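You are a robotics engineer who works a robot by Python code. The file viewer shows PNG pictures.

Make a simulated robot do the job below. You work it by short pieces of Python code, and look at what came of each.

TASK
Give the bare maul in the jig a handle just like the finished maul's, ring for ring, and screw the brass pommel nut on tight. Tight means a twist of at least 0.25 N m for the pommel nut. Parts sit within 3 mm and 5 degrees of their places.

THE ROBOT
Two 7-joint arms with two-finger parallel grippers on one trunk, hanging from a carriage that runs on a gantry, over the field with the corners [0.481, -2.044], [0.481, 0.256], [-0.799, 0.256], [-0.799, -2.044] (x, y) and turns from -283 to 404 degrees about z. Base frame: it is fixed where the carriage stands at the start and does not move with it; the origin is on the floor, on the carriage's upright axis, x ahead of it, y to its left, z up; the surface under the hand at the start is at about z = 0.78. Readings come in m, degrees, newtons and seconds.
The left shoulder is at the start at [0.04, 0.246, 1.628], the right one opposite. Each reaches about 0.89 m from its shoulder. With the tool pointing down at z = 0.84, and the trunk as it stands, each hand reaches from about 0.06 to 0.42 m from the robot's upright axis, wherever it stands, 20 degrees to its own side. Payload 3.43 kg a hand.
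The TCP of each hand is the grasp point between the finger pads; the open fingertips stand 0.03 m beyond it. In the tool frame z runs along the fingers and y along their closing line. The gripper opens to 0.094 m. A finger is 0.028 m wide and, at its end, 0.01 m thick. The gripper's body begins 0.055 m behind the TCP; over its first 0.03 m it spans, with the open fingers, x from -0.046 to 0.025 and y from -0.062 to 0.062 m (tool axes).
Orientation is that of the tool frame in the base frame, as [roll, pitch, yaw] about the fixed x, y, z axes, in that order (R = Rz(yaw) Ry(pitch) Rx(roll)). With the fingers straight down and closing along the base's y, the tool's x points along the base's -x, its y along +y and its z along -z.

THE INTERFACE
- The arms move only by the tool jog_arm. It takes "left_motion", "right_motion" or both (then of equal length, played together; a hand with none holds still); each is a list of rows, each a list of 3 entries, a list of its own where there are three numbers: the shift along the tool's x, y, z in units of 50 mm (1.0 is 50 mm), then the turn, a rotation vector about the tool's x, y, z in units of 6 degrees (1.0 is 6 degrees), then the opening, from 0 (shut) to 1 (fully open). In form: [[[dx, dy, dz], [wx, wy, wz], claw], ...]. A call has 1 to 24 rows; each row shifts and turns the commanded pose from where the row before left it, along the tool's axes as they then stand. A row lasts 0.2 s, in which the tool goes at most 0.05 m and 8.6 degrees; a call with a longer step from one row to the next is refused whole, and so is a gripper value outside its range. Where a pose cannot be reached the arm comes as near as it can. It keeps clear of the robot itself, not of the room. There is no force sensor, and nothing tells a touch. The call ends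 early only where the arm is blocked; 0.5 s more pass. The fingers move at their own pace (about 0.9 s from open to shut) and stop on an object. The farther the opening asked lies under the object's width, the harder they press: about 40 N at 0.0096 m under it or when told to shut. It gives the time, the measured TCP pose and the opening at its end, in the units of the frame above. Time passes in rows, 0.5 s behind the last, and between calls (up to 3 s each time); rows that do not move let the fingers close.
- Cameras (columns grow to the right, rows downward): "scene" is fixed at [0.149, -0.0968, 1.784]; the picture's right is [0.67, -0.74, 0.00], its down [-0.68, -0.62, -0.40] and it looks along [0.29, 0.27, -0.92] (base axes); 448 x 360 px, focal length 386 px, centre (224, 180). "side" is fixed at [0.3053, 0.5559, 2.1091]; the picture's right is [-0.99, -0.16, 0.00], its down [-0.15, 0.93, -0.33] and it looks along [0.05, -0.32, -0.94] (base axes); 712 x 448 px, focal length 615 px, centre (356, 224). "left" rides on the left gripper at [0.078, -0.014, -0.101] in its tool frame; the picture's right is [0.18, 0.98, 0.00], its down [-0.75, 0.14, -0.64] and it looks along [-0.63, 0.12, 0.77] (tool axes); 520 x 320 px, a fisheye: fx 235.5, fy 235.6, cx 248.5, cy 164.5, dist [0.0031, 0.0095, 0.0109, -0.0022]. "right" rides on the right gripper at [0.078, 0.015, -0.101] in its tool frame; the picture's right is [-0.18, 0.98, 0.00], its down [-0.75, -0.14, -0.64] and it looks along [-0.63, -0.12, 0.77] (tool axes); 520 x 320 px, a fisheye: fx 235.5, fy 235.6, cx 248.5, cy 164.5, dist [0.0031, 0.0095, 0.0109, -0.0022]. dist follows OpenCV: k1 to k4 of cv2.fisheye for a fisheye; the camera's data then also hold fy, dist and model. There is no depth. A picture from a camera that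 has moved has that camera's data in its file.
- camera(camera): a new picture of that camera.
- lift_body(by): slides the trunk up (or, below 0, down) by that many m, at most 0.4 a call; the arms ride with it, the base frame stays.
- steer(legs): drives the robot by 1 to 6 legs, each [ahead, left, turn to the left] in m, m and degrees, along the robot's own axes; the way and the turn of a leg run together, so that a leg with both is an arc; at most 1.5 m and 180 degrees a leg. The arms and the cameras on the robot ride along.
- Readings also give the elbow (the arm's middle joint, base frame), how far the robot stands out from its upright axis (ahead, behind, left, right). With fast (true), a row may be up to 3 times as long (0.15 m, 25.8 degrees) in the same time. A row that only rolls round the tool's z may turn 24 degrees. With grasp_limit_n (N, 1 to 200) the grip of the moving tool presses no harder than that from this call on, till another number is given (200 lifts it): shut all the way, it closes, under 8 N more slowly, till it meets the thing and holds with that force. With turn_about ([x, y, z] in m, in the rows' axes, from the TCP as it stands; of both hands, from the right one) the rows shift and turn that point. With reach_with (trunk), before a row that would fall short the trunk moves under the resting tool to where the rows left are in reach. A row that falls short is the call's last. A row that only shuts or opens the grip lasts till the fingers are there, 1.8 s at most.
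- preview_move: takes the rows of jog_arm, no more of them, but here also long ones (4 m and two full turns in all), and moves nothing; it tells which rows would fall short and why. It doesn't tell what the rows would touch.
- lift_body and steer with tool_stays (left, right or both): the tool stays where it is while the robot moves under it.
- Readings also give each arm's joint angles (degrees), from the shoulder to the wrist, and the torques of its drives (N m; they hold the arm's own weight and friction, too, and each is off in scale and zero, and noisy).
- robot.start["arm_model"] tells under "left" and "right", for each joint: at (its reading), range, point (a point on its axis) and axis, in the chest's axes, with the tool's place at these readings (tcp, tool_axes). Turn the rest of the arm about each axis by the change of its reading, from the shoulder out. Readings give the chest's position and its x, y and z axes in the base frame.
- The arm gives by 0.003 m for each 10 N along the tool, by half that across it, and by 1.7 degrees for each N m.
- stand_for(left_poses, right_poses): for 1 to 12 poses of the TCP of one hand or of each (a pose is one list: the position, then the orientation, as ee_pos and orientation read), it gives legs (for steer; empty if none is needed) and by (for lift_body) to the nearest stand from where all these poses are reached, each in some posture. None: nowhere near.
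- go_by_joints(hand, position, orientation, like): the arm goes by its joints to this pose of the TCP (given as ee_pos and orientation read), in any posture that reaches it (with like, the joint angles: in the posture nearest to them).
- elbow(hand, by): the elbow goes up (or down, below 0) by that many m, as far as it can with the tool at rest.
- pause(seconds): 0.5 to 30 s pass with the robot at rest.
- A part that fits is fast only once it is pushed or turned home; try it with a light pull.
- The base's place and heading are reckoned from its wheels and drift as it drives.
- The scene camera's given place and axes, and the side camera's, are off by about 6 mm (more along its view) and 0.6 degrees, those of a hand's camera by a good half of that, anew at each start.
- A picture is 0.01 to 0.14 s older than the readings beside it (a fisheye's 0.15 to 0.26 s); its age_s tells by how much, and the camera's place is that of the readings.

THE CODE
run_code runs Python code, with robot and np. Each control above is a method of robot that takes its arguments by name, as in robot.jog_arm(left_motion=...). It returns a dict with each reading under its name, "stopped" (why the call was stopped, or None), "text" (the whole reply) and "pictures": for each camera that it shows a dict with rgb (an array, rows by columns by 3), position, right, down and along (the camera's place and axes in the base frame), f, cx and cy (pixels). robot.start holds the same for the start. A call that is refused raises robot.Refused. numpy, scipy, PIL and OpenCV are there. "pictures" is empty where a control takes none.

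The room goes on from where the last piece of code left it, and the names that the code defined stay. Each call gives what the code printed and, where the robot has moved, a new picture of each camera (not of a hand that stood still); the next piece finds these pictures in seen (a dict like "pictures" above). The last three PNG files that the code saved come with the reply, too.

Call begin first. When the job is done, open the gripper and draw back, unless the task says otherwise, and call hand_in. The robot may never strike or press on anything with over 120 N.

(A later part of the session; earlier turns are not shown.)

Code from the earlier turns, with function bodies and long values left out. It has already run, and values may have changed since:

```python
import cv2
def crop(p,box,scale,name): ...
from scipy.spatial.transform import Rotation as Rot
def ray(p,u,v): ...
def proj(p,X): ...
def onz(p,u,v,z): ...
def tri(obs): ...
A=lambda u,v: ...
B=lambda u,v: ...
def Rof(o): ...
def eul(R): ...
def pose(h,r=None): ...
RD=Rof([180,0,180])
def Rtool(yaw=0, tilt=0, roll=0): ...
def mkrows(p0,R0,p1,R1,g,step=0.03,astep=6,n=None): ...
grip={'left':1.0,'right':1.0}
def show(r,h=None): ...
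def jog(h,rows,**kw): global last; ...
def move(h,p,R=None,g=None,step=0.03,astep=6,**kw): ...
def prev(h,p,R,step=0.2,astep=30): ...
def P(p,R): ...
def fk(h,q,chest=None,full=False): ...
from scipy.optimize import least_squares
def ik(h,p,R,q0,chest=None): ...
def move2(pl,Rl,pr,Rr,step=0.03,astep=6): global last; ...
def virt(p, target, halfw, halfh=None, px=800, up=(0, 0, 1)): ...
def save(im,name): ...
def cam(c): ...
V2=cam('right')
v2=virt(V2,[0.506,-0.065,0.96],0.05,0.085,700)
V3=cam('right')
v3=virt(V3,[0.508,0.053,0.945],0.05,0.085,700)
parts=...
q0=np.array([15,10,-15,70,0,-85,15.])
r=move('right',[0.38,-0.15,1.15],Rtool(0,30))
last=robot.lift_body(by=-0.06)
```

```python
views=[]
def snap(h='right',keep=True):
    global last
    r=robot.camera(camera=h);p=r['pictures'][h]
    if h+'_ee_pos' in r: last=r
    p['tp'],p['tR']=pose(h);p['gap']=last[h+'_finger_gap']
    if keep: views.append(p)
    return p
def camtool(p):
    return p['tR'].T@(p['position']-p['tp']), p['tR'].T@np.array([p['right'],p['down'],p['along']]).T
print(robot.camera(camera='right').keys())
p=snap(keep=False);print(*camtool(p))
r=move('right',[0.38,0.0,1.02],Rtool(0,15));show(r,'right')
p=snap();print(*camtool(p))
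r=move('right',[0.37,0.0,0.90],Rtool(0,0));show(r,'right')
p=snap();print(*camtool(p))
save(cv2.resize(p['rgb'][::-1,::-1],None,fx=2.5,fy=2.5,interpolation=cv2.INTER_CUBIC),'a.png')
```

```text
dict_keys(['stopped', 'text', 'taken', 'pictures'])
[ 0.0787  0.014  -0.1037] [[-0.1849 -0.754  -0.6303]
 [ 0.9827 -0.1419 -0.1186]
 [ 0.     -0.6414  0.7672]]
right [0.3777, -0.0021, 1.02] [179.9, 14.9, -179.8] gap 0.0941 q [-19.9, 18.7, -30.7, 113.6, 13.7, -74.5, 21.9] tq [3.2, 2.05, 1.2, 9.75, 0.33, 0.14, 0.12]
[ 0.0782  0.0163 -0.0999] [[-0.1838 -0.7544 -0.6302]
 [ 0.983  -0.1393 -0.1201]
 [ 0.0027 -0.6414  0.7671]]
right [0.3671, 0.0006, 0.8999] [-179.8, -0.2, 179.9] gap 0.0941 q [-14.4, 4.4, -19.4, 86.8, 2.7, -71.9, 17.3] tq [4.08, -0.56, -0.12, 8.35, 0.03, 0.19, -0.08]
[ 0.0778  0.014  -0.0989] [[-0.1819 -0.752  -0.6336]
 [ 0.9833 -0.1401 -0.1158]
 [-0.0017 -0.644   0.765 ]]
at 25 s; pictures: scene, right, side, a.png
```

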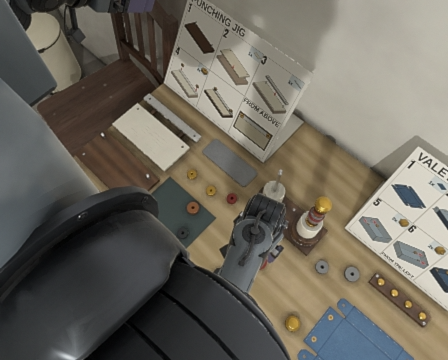

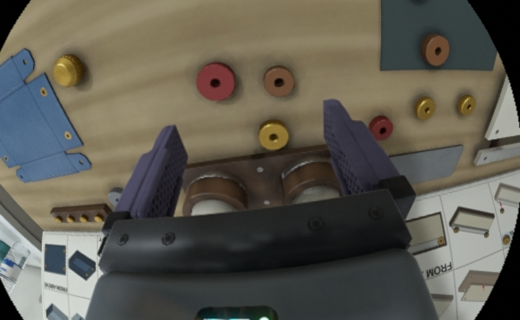

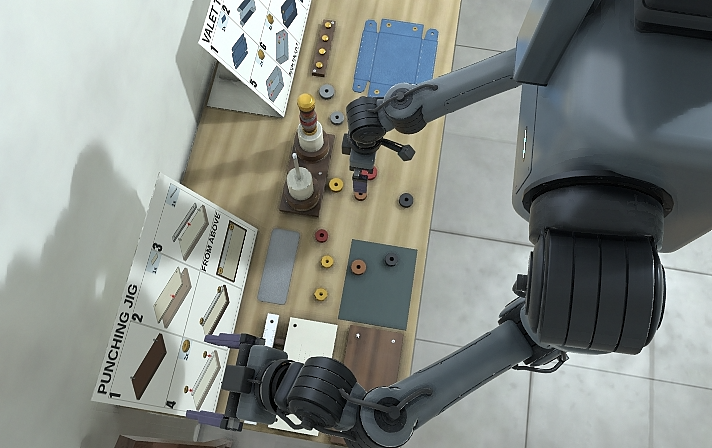

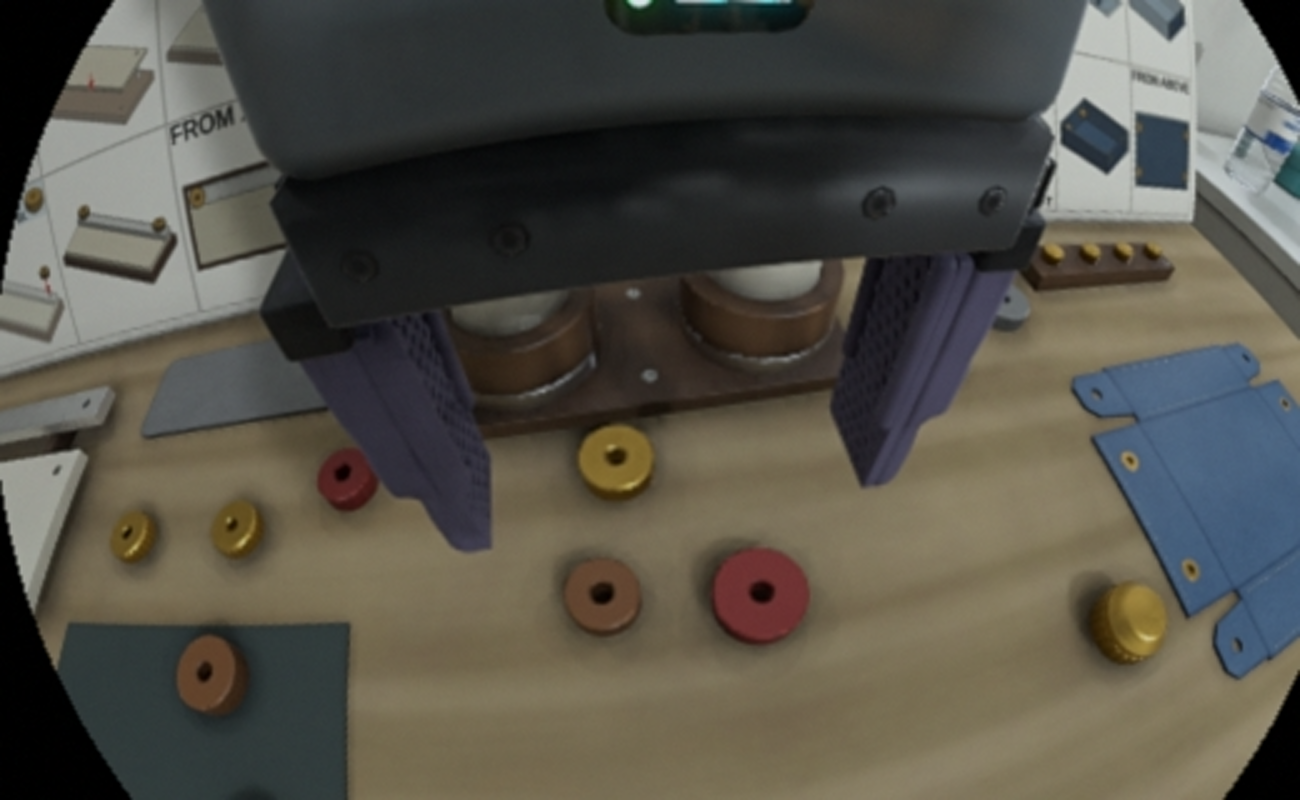

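```python
cmd={'right':pose('right'),'left':pose('left')}
log=[]
def go(p=None,R=None,g=None,step=0.03,astep=6,h='right',n=None,quiet=False,**kw):
    p0,R0=cmd[h]
    p=p0 if p is None else np.array(p,float)
    R=R0 if R is None else R
    if g is None:g=grip[h]
    r=jog(h,mkrows(p0,R0,p,R,g,step,astep,n),**kw)
    cmd[h]=(p,R)
    pm,Rm=pose(h)
    e=(pm-p)*1000;ea=np.degrees(Rot.from_matrix(Rm@R.T).as_rotvec())
    log.append((p,R,e,ea))
    bad='out of reach' in r['text'] or r['stopped']
    if bad: print('!!',r['stopped'],[l for l in r['text'].split('\n') if 'reach' in l or 'block' in l])
    if not quiet: print('cmd',p,'err mm',e.round(1),'deg',ea.round(1),'gap',r[h+'_finger_gap'],'q',r[h+'_joint angles'])
    if bad: raise RuntimeError('move fell short')
    return r
_snap=snap
def snap(h='right',keep=True):
    p=_snap(h,keep);p['cp'],p['cR']=cmd[h]
    return p
def camcmd(p):
    return p['cR'].T@(p['position']-p['cp']), p['cR'].T@np.array([p['right'],p['down'],p['along']]).T
views=[]
for pp,RR in [([0.37,0,0.86],Rtool(0,0)),([0.39,0.02,0.85],Rtool(30,0)),([0.39,-0.02,0.85],Rtool(-30,0)),([0.38,0.0,0.86],Rtool(70,0)),([0.38,0.0,0.86],Rtool(0,15)),([0.37,0.0,0.86],Rtool(-70,0)),([0.34,0.06,0.88],Rtool(0,0)),([0.34,-0.06,0.88],Rtool(0,0))]:
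    go(pp,RR);p=snap()
    print('    cam in cmd',camcmd(p)[0],'cam in read',camtool(p)[0])
save(np.vstack([np.hstack([views[i]['rgb'],views[i+1]['rgb']]) for i in range(0,8,2)]),'a.png')
```

```text
cmd [0.37 0.   0.86] err mm [ 3.  -0.1  0.6] deg [ 0.2 -0.2 -0.1] gap 0.0941 q [-11.1, 2.8, -18.4, 76.8, 1.8, -65.1, 17.0]
    cam in cmd [ 0.0758  0.0153 -0.1003] cam in read [ 0.0785  0.0156 -0.0999]
cmd [0.39 0.02 0.85] err mm [ 3.1  0.  -0.2] deg [-0.1 -0.2 -0. ] gap 0.0941 q [-3.7, 6.3, -26.5, 69.7, -8.5, -63.1, 4.6]
    cam in cmd [ 0.0756  0.0136 -0.1003] cam in read [ 0.0781  0.0148 -0.1007]
cmd [ 0.39 -0.02  0.85] err mm [ 3.3 -1.1  0.7] deg [ 0.1 -0.5 -0.1] gap 0.0941 q [-9.0, -3.9, -9.1, 71.8, 11.5, -62.5, 28.2]
    cam in cmd [ 0.0775  0.0159 -0.1004] cam in read [ 0.0803  0.0156 -0.1002]
cmd [0.38 0.   0.86] err mm [ 4.4  1.1 -0.9] deg [ 0.2 -0.4  0.1] gap 0.0941 q [-1.6, 15.0, -32.7, 73.6, -25.1, -61.4, -13.8]
    cam in cmd [ 0.0767  0.0127 -0.0998] cam in read [ 0.0787  0.0161 -0.1012]
cmd [0.38 0.   0.86] err mm [ 4.3  1.3 -0.7] deg [ 0.1 -0.4 -0.1] gap 0.0941 q [-15.3, 5.6, -23.5, 79.3, 10.9, -48.4, 15.0]
    cam in cmd [ 0.0758  0.0156 -0.099 ] cam in read [ 0.0791  0.0143 -0.1013]
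cmd [0.37 0.   0.86] err mm [2.9 0.7 1.7] deg [ 0.3 -0.2 -0.3] gap 0.0941 q [-12.3, -11.2, -6.2, 75.3, 25.4, -61.4, 51.3]
    cam in cmd [ 0.0777  0.0181 -0.1012] cam in read [ 0.0785  0.0152 -0.0991]
cmd [0.34 0.06 0.88] err mm [5.3 0.3 0.1] deg [ 0.1 -0.  -0.1] gap 0.0941 q [-12.7, 3.8, -30.1, 81.7, 8.2, -68.5, 22.8]
    cam in cmd [ 0.0745  0.0147 -0.1006] cam in read [ 0.0798  0.0144 -0.1005]
cmd [ 0.34 -0.06  0.88] err mm [ 2.2  0.6 -0.6] deg [ 0.3 -0.  -0.4] gap 0.0941 q [-18.8, 6.4, -10.0, 86.9, -7.8, -67.0, 19.0]
    cam in cmd [ 0.0748  0.0146 -0.101 ] cam in read [ 0.0771  0.014  -0.1015]
at 44 s; pictures: scene, right, side, a.png
```

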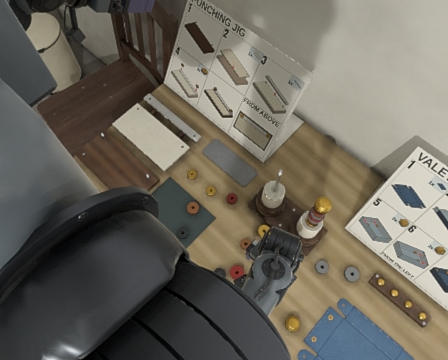

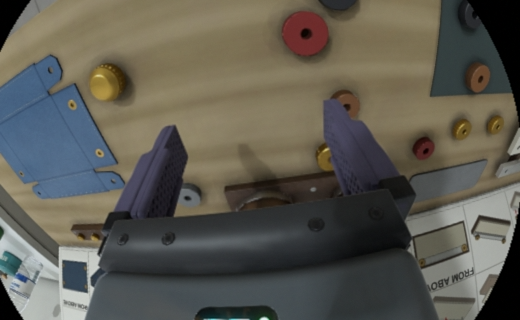

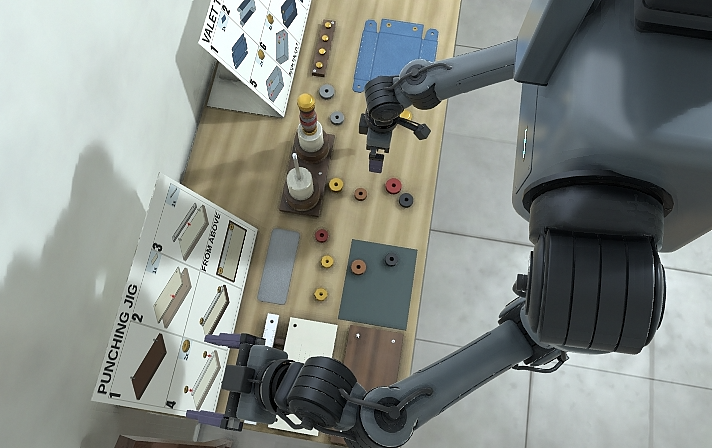

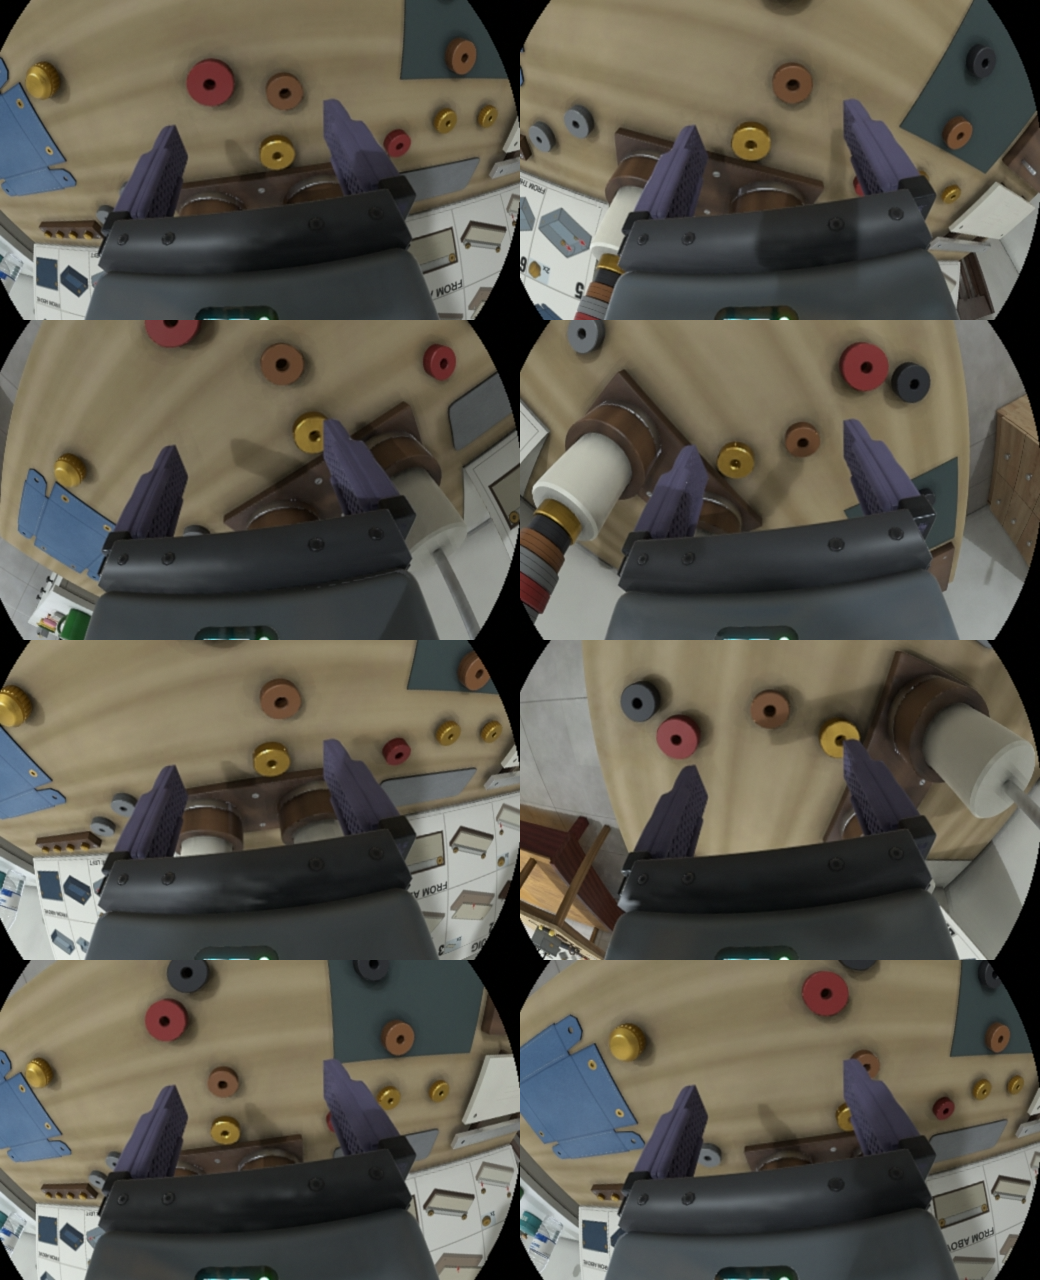

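```python
from scipy import ndimage as ndi
def rect(p,c,half=0.025,res=0.00025):
    # top view of plane z=c[2]; picture up = +x, picture right = -y
    n=int(round(2*half/res));a=(np.arange(n)-(n-1)/2)*res
    X=np.zeros((n,n,3));X[...,0]=c[0]-a[:,None];X[...,1]=c[1]-a[None,:];X[...,2]=c[2]
    uv=proj(p,X.reshape(-1,3)).reshape(n,n,2).astype(np.float32)
    return cv2.remap(p['rgb'],uv[...,0],uv[...,1],cv2.INTER_CUBIC)
print('redL now',onz(views[6],165,61,0.789),onz(views[3],346,47,0.789))
parts['redL']=tuple(onz(views[6],165,61,0.789)[:2])
rows=[]
for k in ['brS','brass','redL','blkL','redS','brL']:
    rows.append(np.hstack([rect(v,[*parts[k],0.789],0.025,0.00033) for v in views]))
save(np.vstack(rows),'a.png')
```

```text
redL now [ 0.2984 -0.0026  0.789 ] [ 0.2955 -0.0049  0.789 ]
at 44 s; pictures: a.png
```

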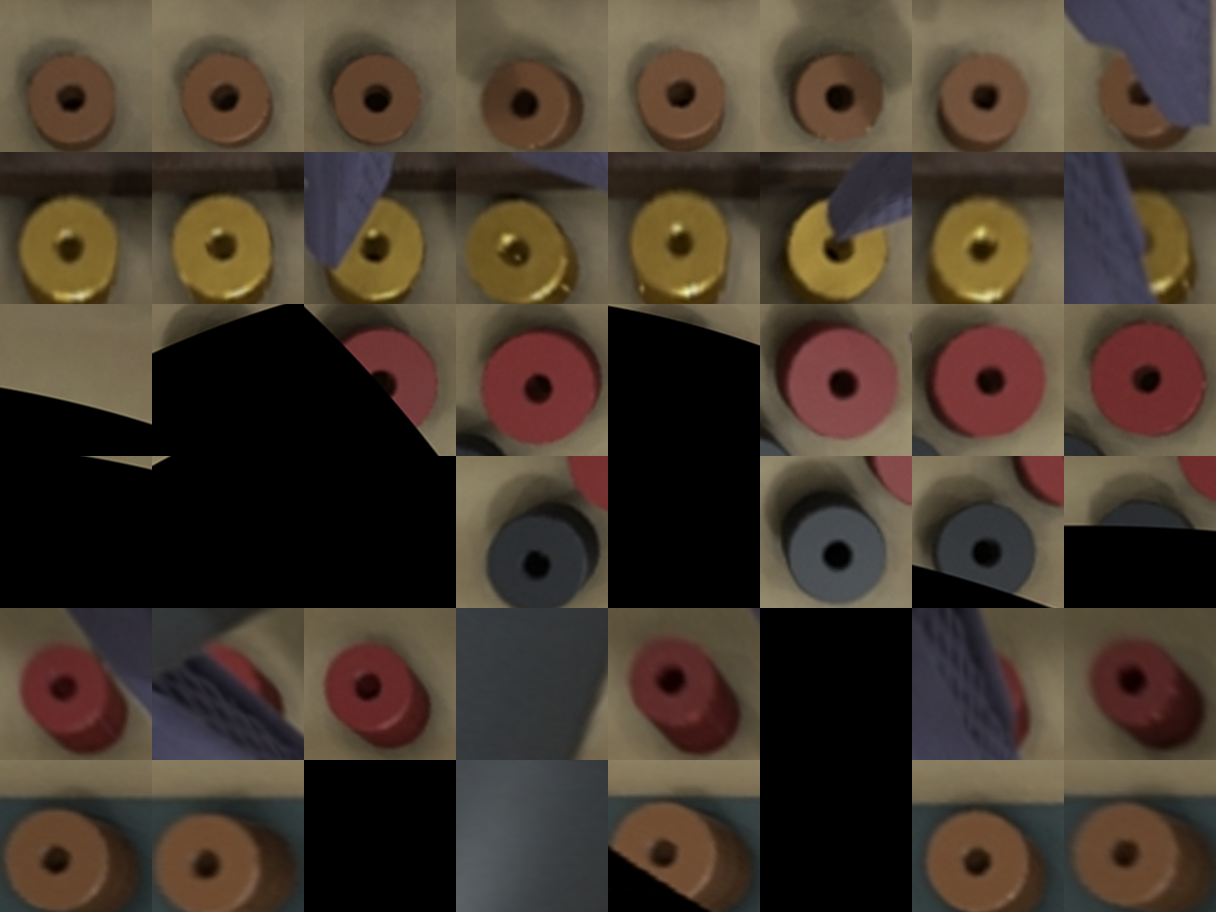

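```python
def sample(p,X,chan=None):
    uv=proj(p,X.reshape(-1,3)).reshape(*X.shape[:-1],2).astype(np.float32)
    im=p['rgb'].astype(np.float32)
    return cv2.remap(im,uv[...,0],uv[...,1],cv2.INTER_CUBIC)
def circfit(pts,w=None,r0=None):
    def f(x): return (np.hypot(pts[:,0]-x[0],pts[:,1]-x[1])-(r0 if r0 else x[2]))*1000
    m=pts.mean(0)
    s=least_squares(f,[m[0],m[1],r0 or np.hypot(*(pts-m).T).mean()],loss='cauchy',f_scale=0.25,x_scale=1e-3)
    return s.x,np.median(np.abs(s.fun))
def hole(p,c,search=0.012):
    c=np.array(c,float);res=0.00025
    im=rect(p,c,0.025,res).astype(np.float32);n=im.shape[0]
    g=im.max(2)
    yy,xx=np.mgrid[-36:37,-36:37]*res;rr=np.hypot(xx,yy)
    k=(((rr>0.0055)&(rr<0.009))/((rr>0.0055)&(rr<0.009)).sum()-(rr<0.004)/(rr<0.004).sum()).astype(np.float32)
    s=cv2.filter2D(np.log(g+10),-1,k)
    a=(np.arange(n)-(n-1)/2)*res
    s[np.hypot(a[:,None],a[None,:])>search]=-9
    i,j=np.unravel_index(s.argmax(),s.shape)
    c=c+[-a[i],-a[j],0]
    for it in range(2):
        th=np.linspace(0,2*np.pi,48,endpoint=False);r=np.arange(0.002,0.0075,0.0001)
        X=c+np.stack([np.cos(th)[:,None]*r,np.sin(th)[:,None]*r,0*th[:,None]*r],-1)
        v=sample(p,X).max(2);d=ndi.gaussian_filter1d(v,3,axis=1,order=1)
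        re=r[d.argmax(1)]
        pts=c[:2]+np.c_[np.cos(th),np.sin(th)]*re[:,None]
        x,e=circfit(pts);c=np.array([x[0],x[1],c[2]])
    return c,x[2],e,s.max()
use={'brS':[0,1,2,3,4,5,6],'redL':[3,5,6,7],'blkL':[3,5,6],'redS':[0,2,4,7],'brL':[0,1,6,7]}
obs=[]
for k,l in use.items():
    for i in l:
        c,r,e,s=hole(views[i],[*parts[k],0.789]);uv=proj(views[i],c)
        obs.append((k,i,uv));print(k,i,c,round(r*1000,2),round(e,2),uv.round(1))
for k in use:
    print(k,*tri([(views[i],*uv) for kk,i,uv in obs if kk==k]))
```

```text
brS 0 [0.3696 0.0305 0.789 ] 4.45 0.1 [284.5  93.2]
brS 1 [0.3698 0.0301 0.789 ] 4.52 0.12 [272.6  84.7]
brS 2 [0.3696 0.03   0.789 ] 4.56 0.14 [281.9  44.6]
brS 3 [0.3676 0.0314 0.789 ] 4.46 0.18 [282.4 122.4]
brS 4 [0.371  0.0301 0.789 ] 4.53 0.23 [280.8  62.1]
brS 5 [0.3697 0.0277 0.789 ] 4.53 0.07 [249.2  70.6]
brS 6 [0.3701 0.03   0.789 ] 4.2 0.12 [222.3 124.4]
redL 3 [ 0.2954 -0.0047  0.789 ] 4.66 0.12 [346.2  47.1]
redL 5 [ 0.297  -0.0051  0.789 ] 4.75 0.18 [155.7  99.6]
redL 6 [ 0.298  -0.0036  0.789 ] 4.59 0.09 [163.9  60.9]
redL 7 [ 0.2987 -0.0048  0.789 ] 4.55 0.06 [305.8  33.4]
blkL 3 [0.2602 0.0245 0.789 ] 4.44 0.07 [393.9  63.9]
blkL 5 [0.2632 0.0255 0.789 ] 4.72 0.13 [116.7  63.1]
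blkL 6 [0.264  0.0263 0.789 ] 4.76 0.09 [185.9  12.4]
redS 0 [0.4406 0.1461 0.789 ] 4.12 0.13 [399.1 145.8]
redS 2 [0.441  0.1459 0.789 ] 4.31 0.1 [443.2  43.3]
redS 4 [0.4429 0.146  0.789 ] 4.35 0.14 [398.5 115.1]
redS 7 [0.4429 0.1445 0.789 ] 4.23 0.17 [425.5 150.6]
brL 0 [0.3471 0.2083 0.789 ] 4.38 0.15 [464.1  57.6]
brL 1 [0.3455 0.2089 0.789 ] 4.41 0.25 [439.7 135.5]
brL 6 [0.3464 0.2055 0.789 ] 4.37 0.1 [399.9  79. ]
brL 7 [0.349  0.2067 0.789 ] 4.32 0.16 [480.2  78.8]
brS [0.3686 0.0298 0.7921] [0.0005 0.0004 0.0003 0.0014 0.0004 0.0014 0.0009]
redL [ 0.2974 -0.0046  0.7899] [0.0018 0.0001 0.0014 0.0013]
blkL [0.2624 0.0253 0.7887] [0.0024 0.0006 0.0019]
redS [0.4411 0.145  0.7898] [0.0012 0.0007 0.0006 0.0016]
brL [0.3455 0.2023 0.7936] [0.0006 0.0009 0.001  0.002 ]
at 44 s; pictures: none, as the robot has not moved
```

```python
names=list(use)
Rct0=np.array([[-0.1825,-0.753,-0.6322],[0.9832,-0.1396,-0.1175],[0,-0.643,0.7658]])
Rct0=Rot.from_matrix(np.mean([camtool(v)[1] for v in views],0)).as_matrix()
tct0=np.array([0.078,0.0148,-0.1006])
def mkcam(p,tp,tR,x):
    q=dict(p);Rc=tR@Rct0@Rot.from_rotvec(x[3:6]).as_matrix()
    q['position']=tp+tR@(tct0+x[:3]);q['right'],q['down'],q['along']=Rc.T
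    return q
def toolfromcam(p):
    R=np.array([p['right'],p['down'],p['along']]).T@Rct0.T
    R=Rot.from_matrix(R).as_matrix()
    return p['position']-R@tct0,R
src={'cam':toolfromcam,'cmd':lambda p:(p['cp'],p['cR']),'read':lambda p:(p['tp'],p['tR'])}
for nm,fn in src.items():
    def f(x):
        out=[]
        for k,i,uv in obs:
            j=names.index(k)
            X=np.r_[x[7+2*j:9+2*j],x[6]+(0.001 if k=='brL' else 0)]
            out+=list(proj(mkcam(views[i],*fn(views[i]),x),X)-uv)
        return np.r_[out,x[:3]/0.004*0.3,x[3:6]/0.006*0.3]
    x0=np.r_[np.zeros(6),0.79,np.array([parts[k] for k in names]).ravel()]
    s=least_squares(f,x0,x_scale=1e-3)
    print(nm,'rms px',np.sqrt(np.mean(s.fun[:-6]**2)).round(2),'t',s.x[:3]*1000,'r',np.degrees(s.x[3:6]),'z',s.x[6]);print(s.x[7:].reshape(-1,2).T)
```

```text
cam rms px 0.77 t [-1.6152 -1.233  -5.0491] r [ 0.7175 -0.0185 -0.2872] z 0.7938703588548539
[[ 0.3687  0.2968  0.2621  0.4389  0.345 ]
 [ 0.0289 -0.0056  0.0243  0.1438  0.2037]]
cmd rms px 0.71 t [ 0.3194 -1.7501 -3.5709] r [ 0.4896  0.0357 -0.0714] z 0.791139812509423
[[ 0.3653  0.2927  0.2577  0.4361  0.3413]
 [ 0.0281 -0.0065  0.0235  0.144   0.2047]]
read rms px 0.92 t [ 0.0354 -1.0676 -3.9169] r [ 0.4977 -0.1938  0.6313] z 0.7922604845324812
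[[ 0.3695  0.2968  0.2626  0.4432  0.3481]
 [ 0.0289 -0.0043  0.026   0.1446  0.2063]]
at 44 s; pictures: none, as the robot has not moved
```

```python
off=np.mean([l[2] for l in log],0)/1000;print(off)
cmd['right']=(cmd['right'][0]+off,cmd['right'][1])
for v in views: v['cp']=v['cp']+off
go([0.40,0.0,1.0],Rtool(0,15),g=0.0)
go([0.45,0.053,1.05],Rtool(0,15));pa=snap()
go([0.505,0.053,1.055],Rtool(0,10),g=0.6);pb=snap()
go([0.505,0.053,1.055],Rtool(-45,10));pc=snap()
go([0.505,0.053,1.055],Rtool(45,10));pd=snap()
save(np.vstack([np.hstack([pa['rgb'],pb['rgb']]),np.hstack([pc['rgb'],pd['rgb']])]),'a.png')
```

```text
[0.0036 0.0003 0.0001]
cmd [0.4 0.  1. ] err mm [-3.1 -1.   0.3] deg [ 0.2 -0.2 -0.3] gap 0.0002 q [-17.7, 16.0, -28.2, 108.3, 9.1, -72.0, 23.7]
cmd [0.45  0.053 1.05 ] err mm [-4.1  1.  -2. ] deg [ 0.2 -0.1 -0.3] gap 0.0002 q [-5.3, 13.6, -36.9, 106.8, 13.3, -82.3, 26.2]
cmd [0.505 0.053 1.055] err mm [-3.7  0.9 -0.2] deg [-0.  -0.2 -0.3] gap 0.0566 q [1.2, 4.5, -28.0, 97.8, 8.6, -87.8, 20.1]
cmd [0.505 0.053 1.055] err mm [-0.7 -0.2  1.8] deg [-0.1 -0.2 -0.4] gap 0.0566 q [9.5, 8.5, -42.1, 93.1, 32.0, -94.5, 54.7]
cmd [0.505 0.053 1.055] err mm [-0.5 -2.1  1. ] deg [ 0.1 -0.1  0. ] gap 0.0566 q [-1.6, -5.1, -10.4, 97.5, -17.8, -88.3, -17.3]
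at 52 s; pictures: scene, right, side, a.png
```

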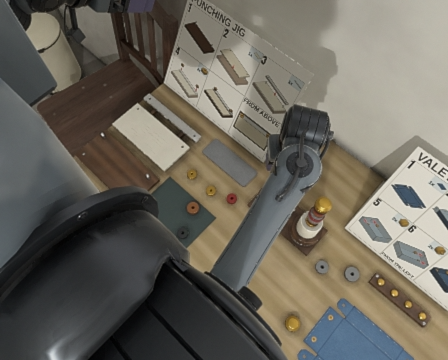

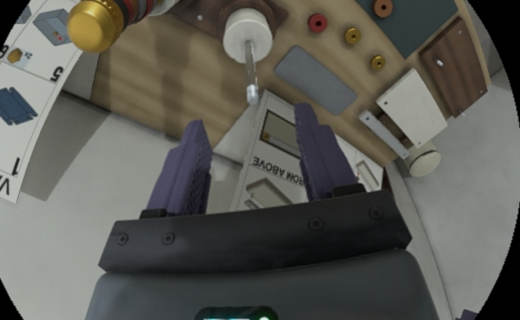

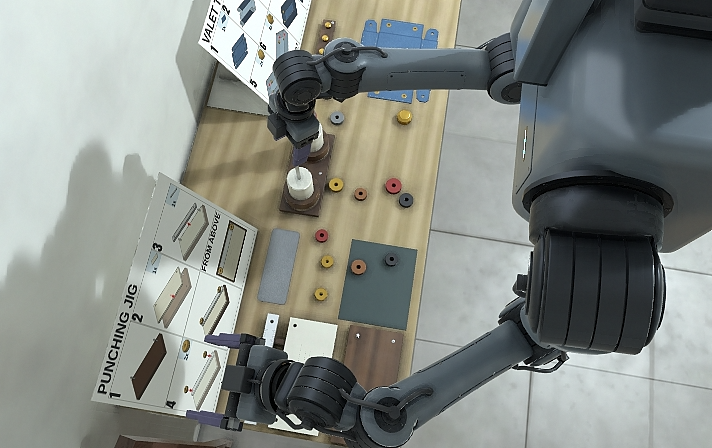

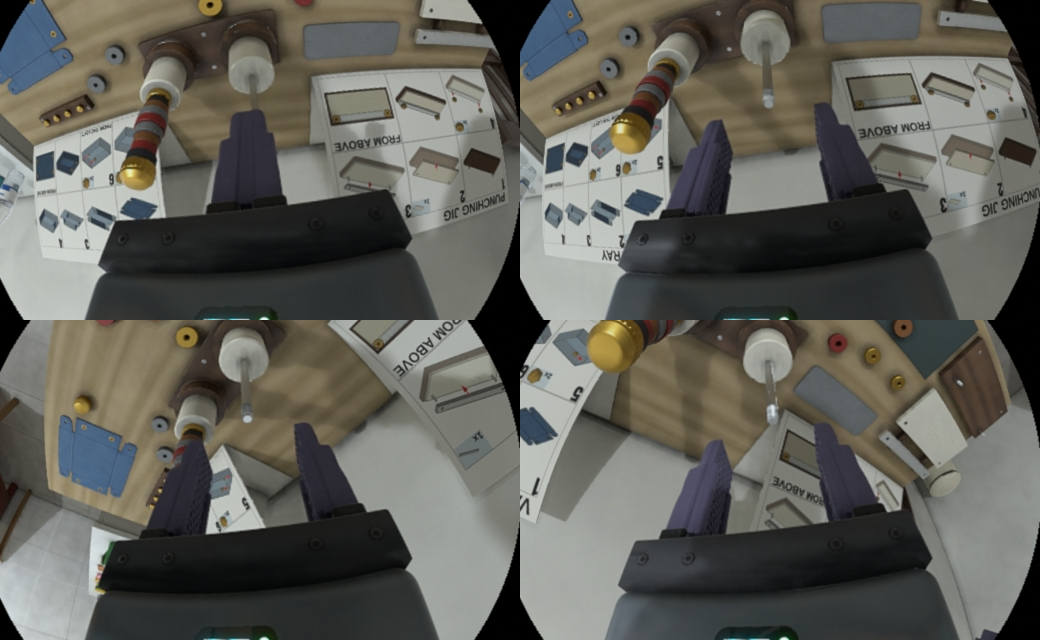

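```python
def zoom(p,u,v,half=25,s=10):
    M=np.array([[1/s,0,u-half],[0,1/s,v-half]],np.float32)
    return cv2.warpAffine(p['rgb'],M,(2*half*s,2*half*s),flags=cv2.INTER_CUBIC|cv2.WARP_INVERSE_MAP)
save(np.hstack([zoom(pb,248,100,20),zoom(pc,247,95,20),zoom(pd,253,95,20)]),'a.png')
def shift(p1,p2,box):
    x0,y0,x1,y1=box
    a=cv2.cvtColor(p1['rgb'],cv2.COLOR_RGB2GRAY).astype(np.float32);b=cv2.cvtColor(p2['rgb'],cv2.COLOR_RGB2GRAY).astype(np.float32)
    W=np.array([[1,0,x0],[0,1,y0]],np.float32)
    cc,W=cv2.findTransformECC(a[y0:y1,x0:x1],b,W,cv2.MOTION_TRANSLATION,(3,100,1e-6),None,3)
    return W[:,2]-[x0,y0]
go([0.505,0.053,1.055],Rtool(0,10));p0=snap(keep=False)
for d in ([0,0,0],[0,1,0],[0,1,0],[0,1,0],[0,-1,0],[0,-1,0],[0,-1,0],[1,0,0],[1,0,0],[1,0,0],[-1,0,0],[-1,0,0],[-1,0,0]):
    go(cmd['right'][0]+np.array(d)/1000,quiet=True);p1=snap(keep=False)
    print(d,'pommel px',shift(p0,p1,(85,105,135,160)).round(2),'tip',shift(p0,p1,(232,85,264,115)).round(2),log[-1][2].round(1),((p1['position']-p0['position'])*1000).round(1))
```

```text
cmd [0.505 0.053 1.055] err mm [-1.2 -0.7  0.4] deg [ 0.1 -0.2  0. ] gap 0.0566 q [1.3, 4.4, -27.6, 97.7, 8.8, -87.8, 19.3]
[0, 0, 0] pommel px [0.32 0.38] tip [0.16 0.58] [-1.4 -0.7  0.4] [-0.1 -0.1  0. ]
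[0, 1, 0] pommel px [ 0.47 -0.24] tip [0.02 0.24] [-1.8 -1.3  0.3] [-1.5  1.5  1.6]
[0, 1, 0] pommel px [0.06 0.06] tip [-1.22  0.93] [-1.3 -1.5  2.5] [-2.5  3.   1. ]
[0, 1, 0] pommel px [-1.94  0.87] tip [-4.6   1.14] [-0.8 -0.6  1. ] [-2.4  3.9  0.7]
[0, -1, 0] pommel px [-1.47  0.78] tip [-3.88  1.46] [-1.8 -0.4  1.1] [-2.7  2.4  1. ]
[0, -1, 0] pommel px [-1.15  0.24] tip [-3.14  0.42] [-2.1 -1.2  1. ] [-1.6  2.5  0.1]
[0, -1, 0] pommel px [0.11 0.27] tip [-0.99  0.86] [-1.4 -1.9  1.3] [-0.8 -0.2  0.5]
[1, 0, 0] pommel px [ 0.11 -0.98] tip [-0.17 -0.86] [-1.3 -1.9  1.3] [0.8 0.6 0. ]
[1, 0, 0] pommel px [-0.33 -1.8 ] tip [-0.12 -1.31] [-2.5 -1.8  1.3] [0.7 0.6 0. ]
[1, 0, 0] pommel px [-0.56 -1.71] tip [-0.5  -1.91] [-0.7 -0.6  1.5] [2.4 2.9 0.7]
[-1, 0, 0] pommel px [-1.28 -2.2 ] tip [-1.75 -3.3 ] [ 0.2 -0.6  1.5] [2.3 2.9 0.6]
[-1, 0, 0] pommel px [-0.72 -0.86] tip [-1.56  0.01] [-1.1 -1.4  1.1] [-0.4  0.9  0. ]
[-1, 0, 0] pommel px [-0.44 -0.54] tip [-1.31  0.49] [-1.7 -1.3  0.9] [-0.5  1.   1.3]
at 60 s; pictures: scene, right, side, a.png
```

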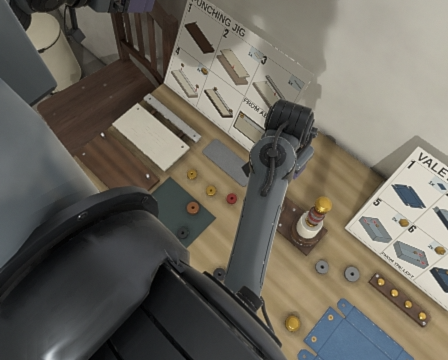

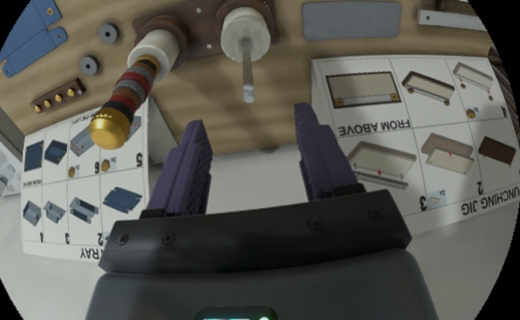

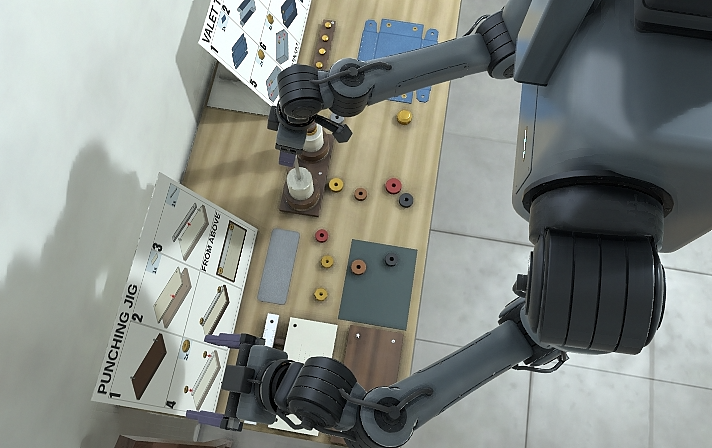

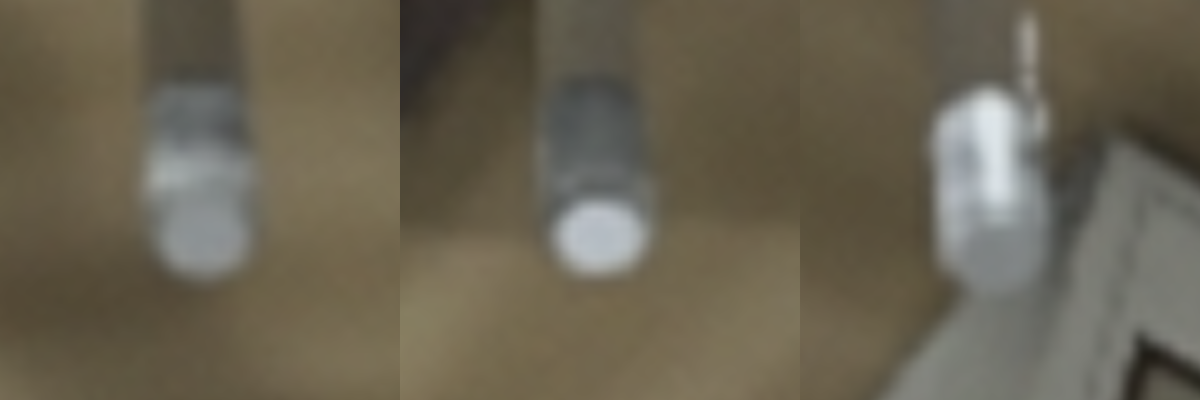

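```python
o3=[(pb,248.3,103.6),(pc,247.0,98.7),(pd,252.8,100.8)]
print(tri(o3))
XC=np.array([-0.0005,-0.0012,-0.002,np.radians(0.5),0,np.radians(-0.1)])
def corr(p,x=None): return mkcam(p,*toolfromcam(p),XC if x is None else x)
print(tri([(corr(p),u,v) for p,u,v in o3]))
# shut fingertip in the tool frame
def toolcam(p,x=None): return mkcam(p,np.zeros(3),np.eye(3),np.zeros(6) if x is None else x)
for x in (np.zeros(6),XC):
    print([proj(toolcam(pa,x),X).round(1) for X in ([0,0,0.03],[0.005,0,0.03],[0.014,0,0],[0.014,0,-0.04])])
save(zoom(pa,245,160,60,8),'a.png')
go([0.42,0.02,1.0],Rtool(20,10))
go([0.428,0.014,0.85],Rtool(20,10),g=0.62);p=snap()
c,r,e,s=hole(corr(p),[0.432,0.016,0.7915]);print(c,r,e)
save(np.hstack([rect(corr(p),c,0.03,0.0001)]),'b.png')
```

```text
(array([0.5013, 0.0554, 1.0045]), array([0.0008, 0.0018, 0.0014]))
(array([0.5011, 0.0544, 1.0044]), array([0.0009, 0.0011, 0.0008]))
[array([248.3, 129. ]), array([246.8, 122.4]), array([243.1, 136.5]), array([241.3, 194.8])]
[array([250. , 128.6]), array([248.6, 122. ]), array([245.4, 135.3]), array([244.2, 191.7])]
cmd [0.42 0.02 1.  ] err mm [-3.5 -0.9  1.5] deg [ 0.1 -0.3 -0.1] gap 0.0566 q [-15.1, 6.6, -19.8, 104.2, -3.3, -77.4, 4.4]
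cmd [0.428 0.014 0.85 ] err mm [ 2.  -1.8 -0.4] deg [ 0.1 -0.2 -0.1] gap 0.0586 q [-5.0, 3.9, -20.8, 69.3, -2.6, -52.9, 3.6]
[0.429  0.0146 0.7915] 0.00444036079893738 0.1903522133521458
at 63 s; pictures: scene, right, side, a.png, b.png
```

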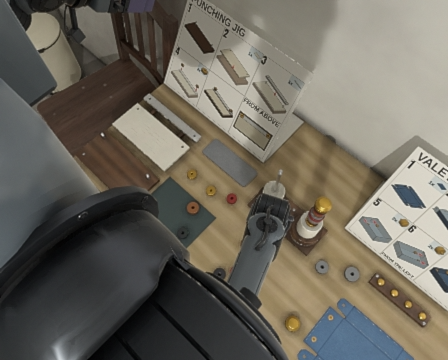

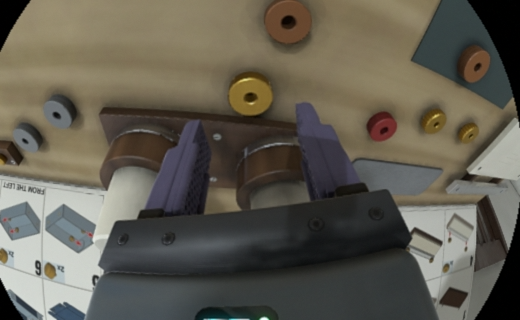

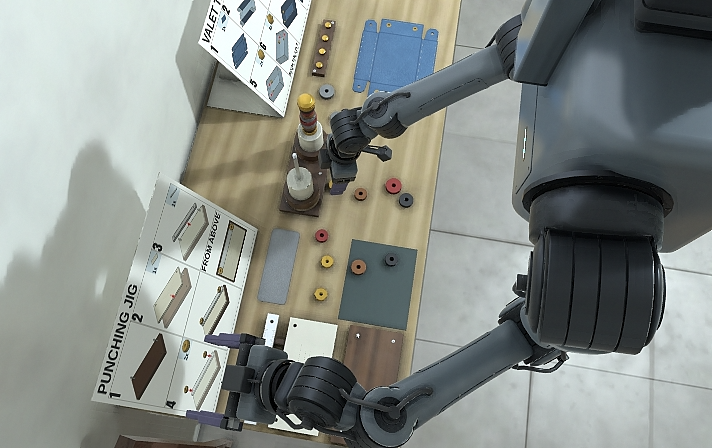

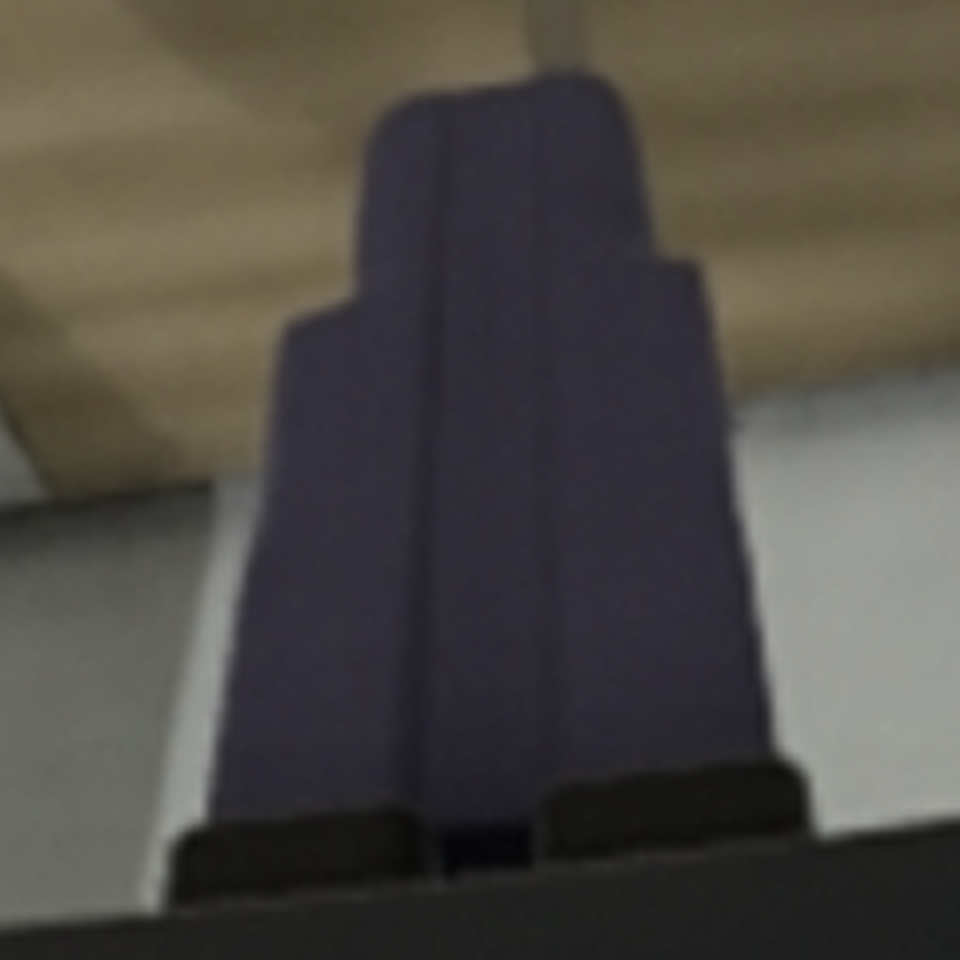

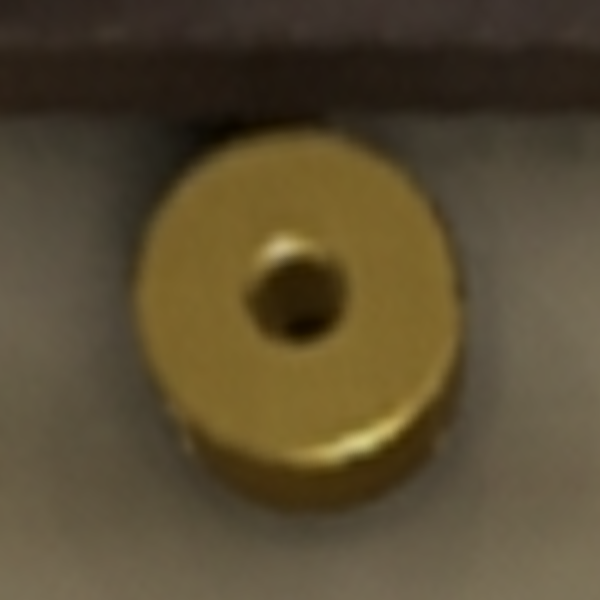

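```python
XC=np.array([-0.0005,-0.0018,-0.002,np.radians(0.5),0,np.radians(-0.1)])
def cc(p): # camera placed by the commanded pose
    return mkcam(p,p['cp'],p['cR'],XC)
ZT=0.780;TH=0.012
def tcp_for(tip,R): return np.array(tip)-R[:,2]*0.03
Rg=Rtool(8,5)
go(tcp_for([0.428,0.0146,0.803],Rg),Rg,g=0.55,step=0.01);p=snap()
c,r,e,s=hole(cc(p),[0.430,0.015,ZT+TH]);print(c,r,e)
c2,r,e,s=hole(corr(p),[0.430,0.015,ZT+TH]);print(c2,r,e)
save(zoom(p,250,115,80,6),'a.png')
```

```text
cmd [0.4254 0.0142 0.8329] err mm [-0.9 -0.3  0.1] deg [-0.1 -0.2 -0.1] gap 0.0515 q [-2.2, 0.0, -19.2, 62.3, 3.2, -55.1, 8.6]
[0.4276 0.014  0.792 ] 0.004392840487726118 0.22962727431075775
[0.4266 0.0137 0.792 ] 0.004365331608413896 0.2235043865935621
at 64 s; pictures: scene, right, side, a.png
```

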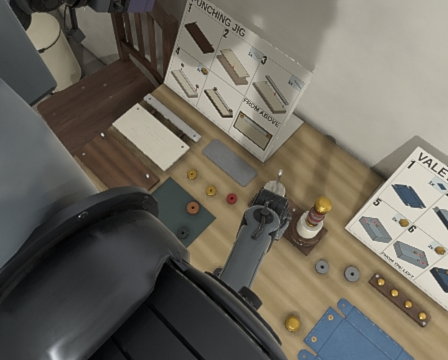

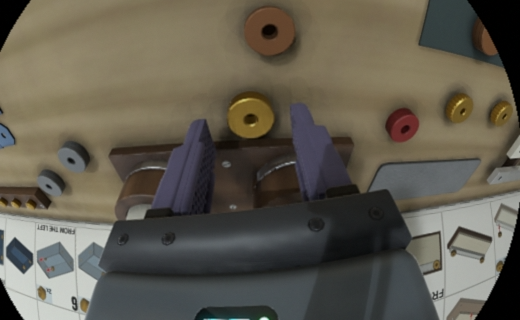

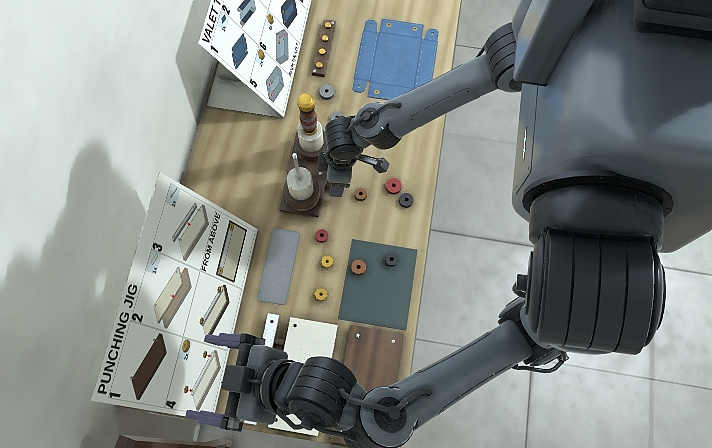

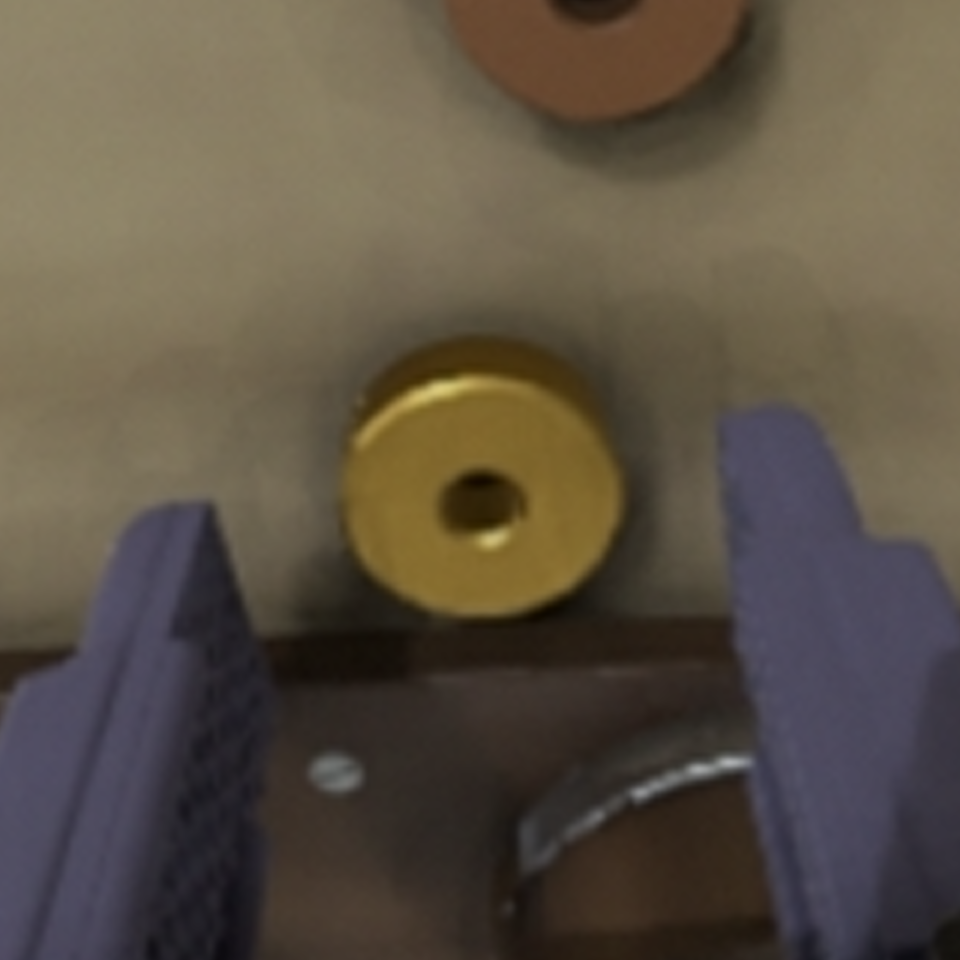

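```python
go(tcp_for([0.4272,0.014,0.788],Rg),Rg,step=0.005);print(last['right_joint torques'])
go(tcp_for([0.4272,0.014,0.7835],Rg),Rg,step=0.003);print(last['right_joint torques']);p=snap()
c,r,e,s=hole(cc(p),[0.430,0.015,ZT+TH]);print(c,r,e)
save(zoom(p,250,125,80,6),'a.png')
```

```text
cmd [0.4246 0.0136 0.8179] err mm [-0.3  0.7  0.6] deg [-0.1 -0.2 -0.1] gap 0.0515 q [-0.6, -0.6, -19.1, 57.6, 3.0, -52.1, 8.7]
[8.11, -1.28, 0.34, 7.45, 0.15, 0.1, 0.06]
cmd [0.4246 0.0136 0.8134] err mm [ 0.7 -0.9 -1.3] deg [-0.1 -0.2 -0.1] gap 0.0515 q [0.1, -0.8, -19.0, 55.8, 2.9, -51.1, 8.7]
[8.56, -2.2, 0.31, 6.96, -0.01, 0.15, 0.02]
[0.428  0.0149 0.792 ] 0.004345779685305666 0.20053011406512322
at 66 s; pictures: scene, right, side, a.png
```

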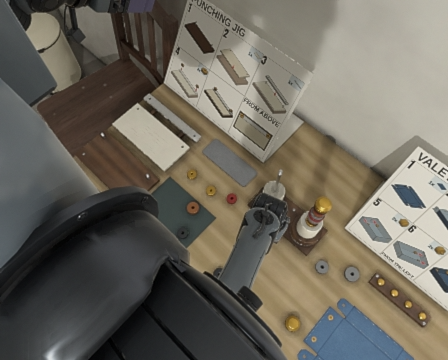

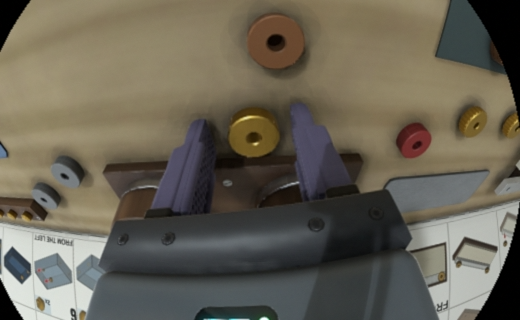

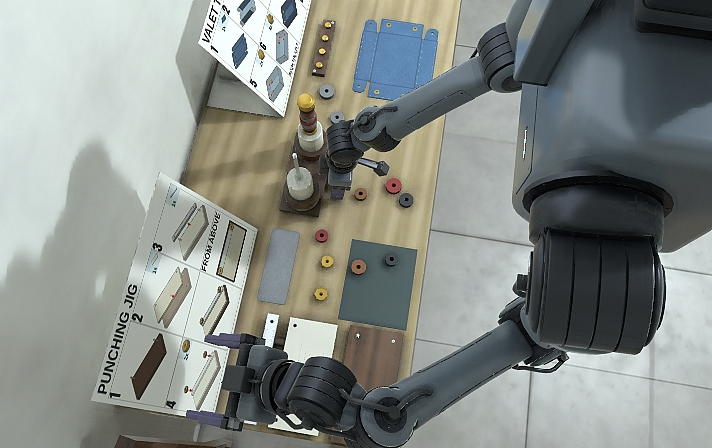

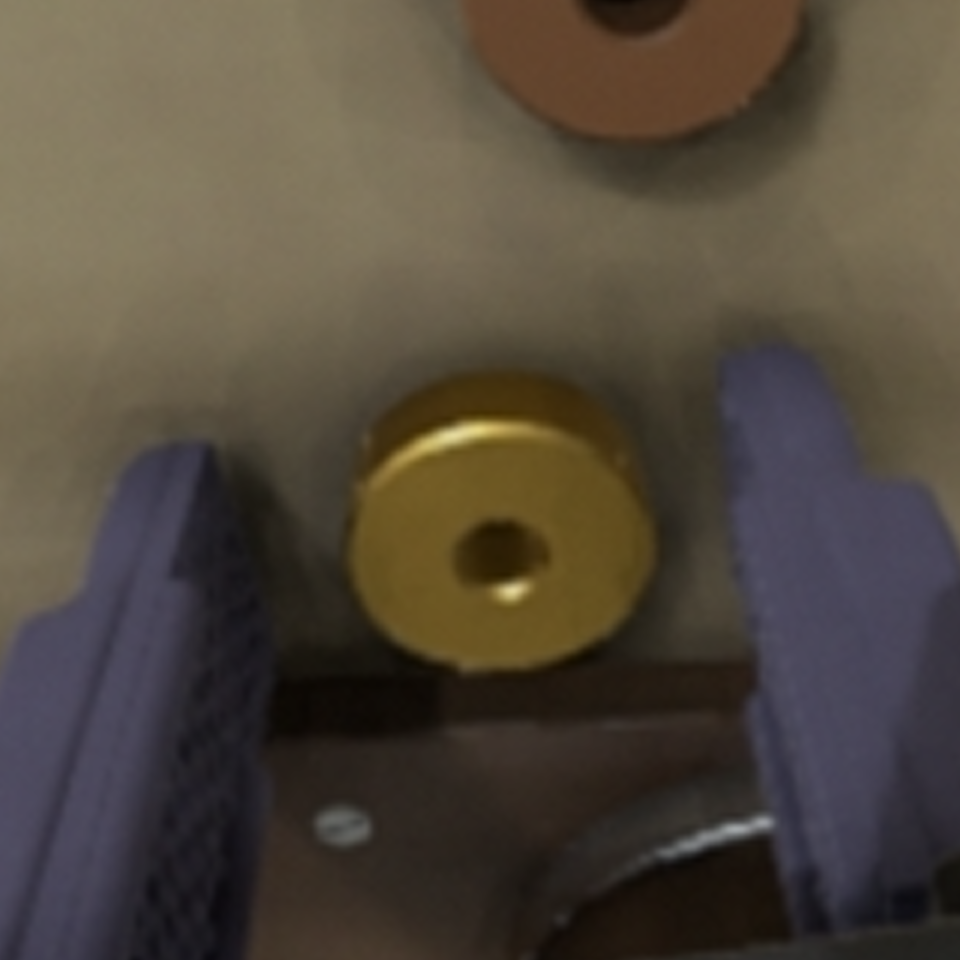

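```python
def setgrip(g,h='right',**kw):
    r=jog(h,[[[0,0,0],[0,0,0],float(g)]],**kw);print('gap',r[h+'_finger_gap']);return r
setgrip(0.0);pg=snap()
go(cmd['right'][0]+[-0.003,0,0.03],step=0.01);pl=snap()
save(np.hstack([zoom(pg,250,130,50,6),zoom(pl,250,130,50,6)]),'a.png')
```

```text
gap 0.0309
cmd [0.4216 0.0136 0.8434] err mm [-0.2  0.6 -1.2] deg [-0.1 -0.2 -0.1] gap 0.0309 q [-4.0, 0.6, -19.4, 66.2, 3.5, -57.1, 8.4]
at 69 s; pictures: scene, right, side, a.png
```

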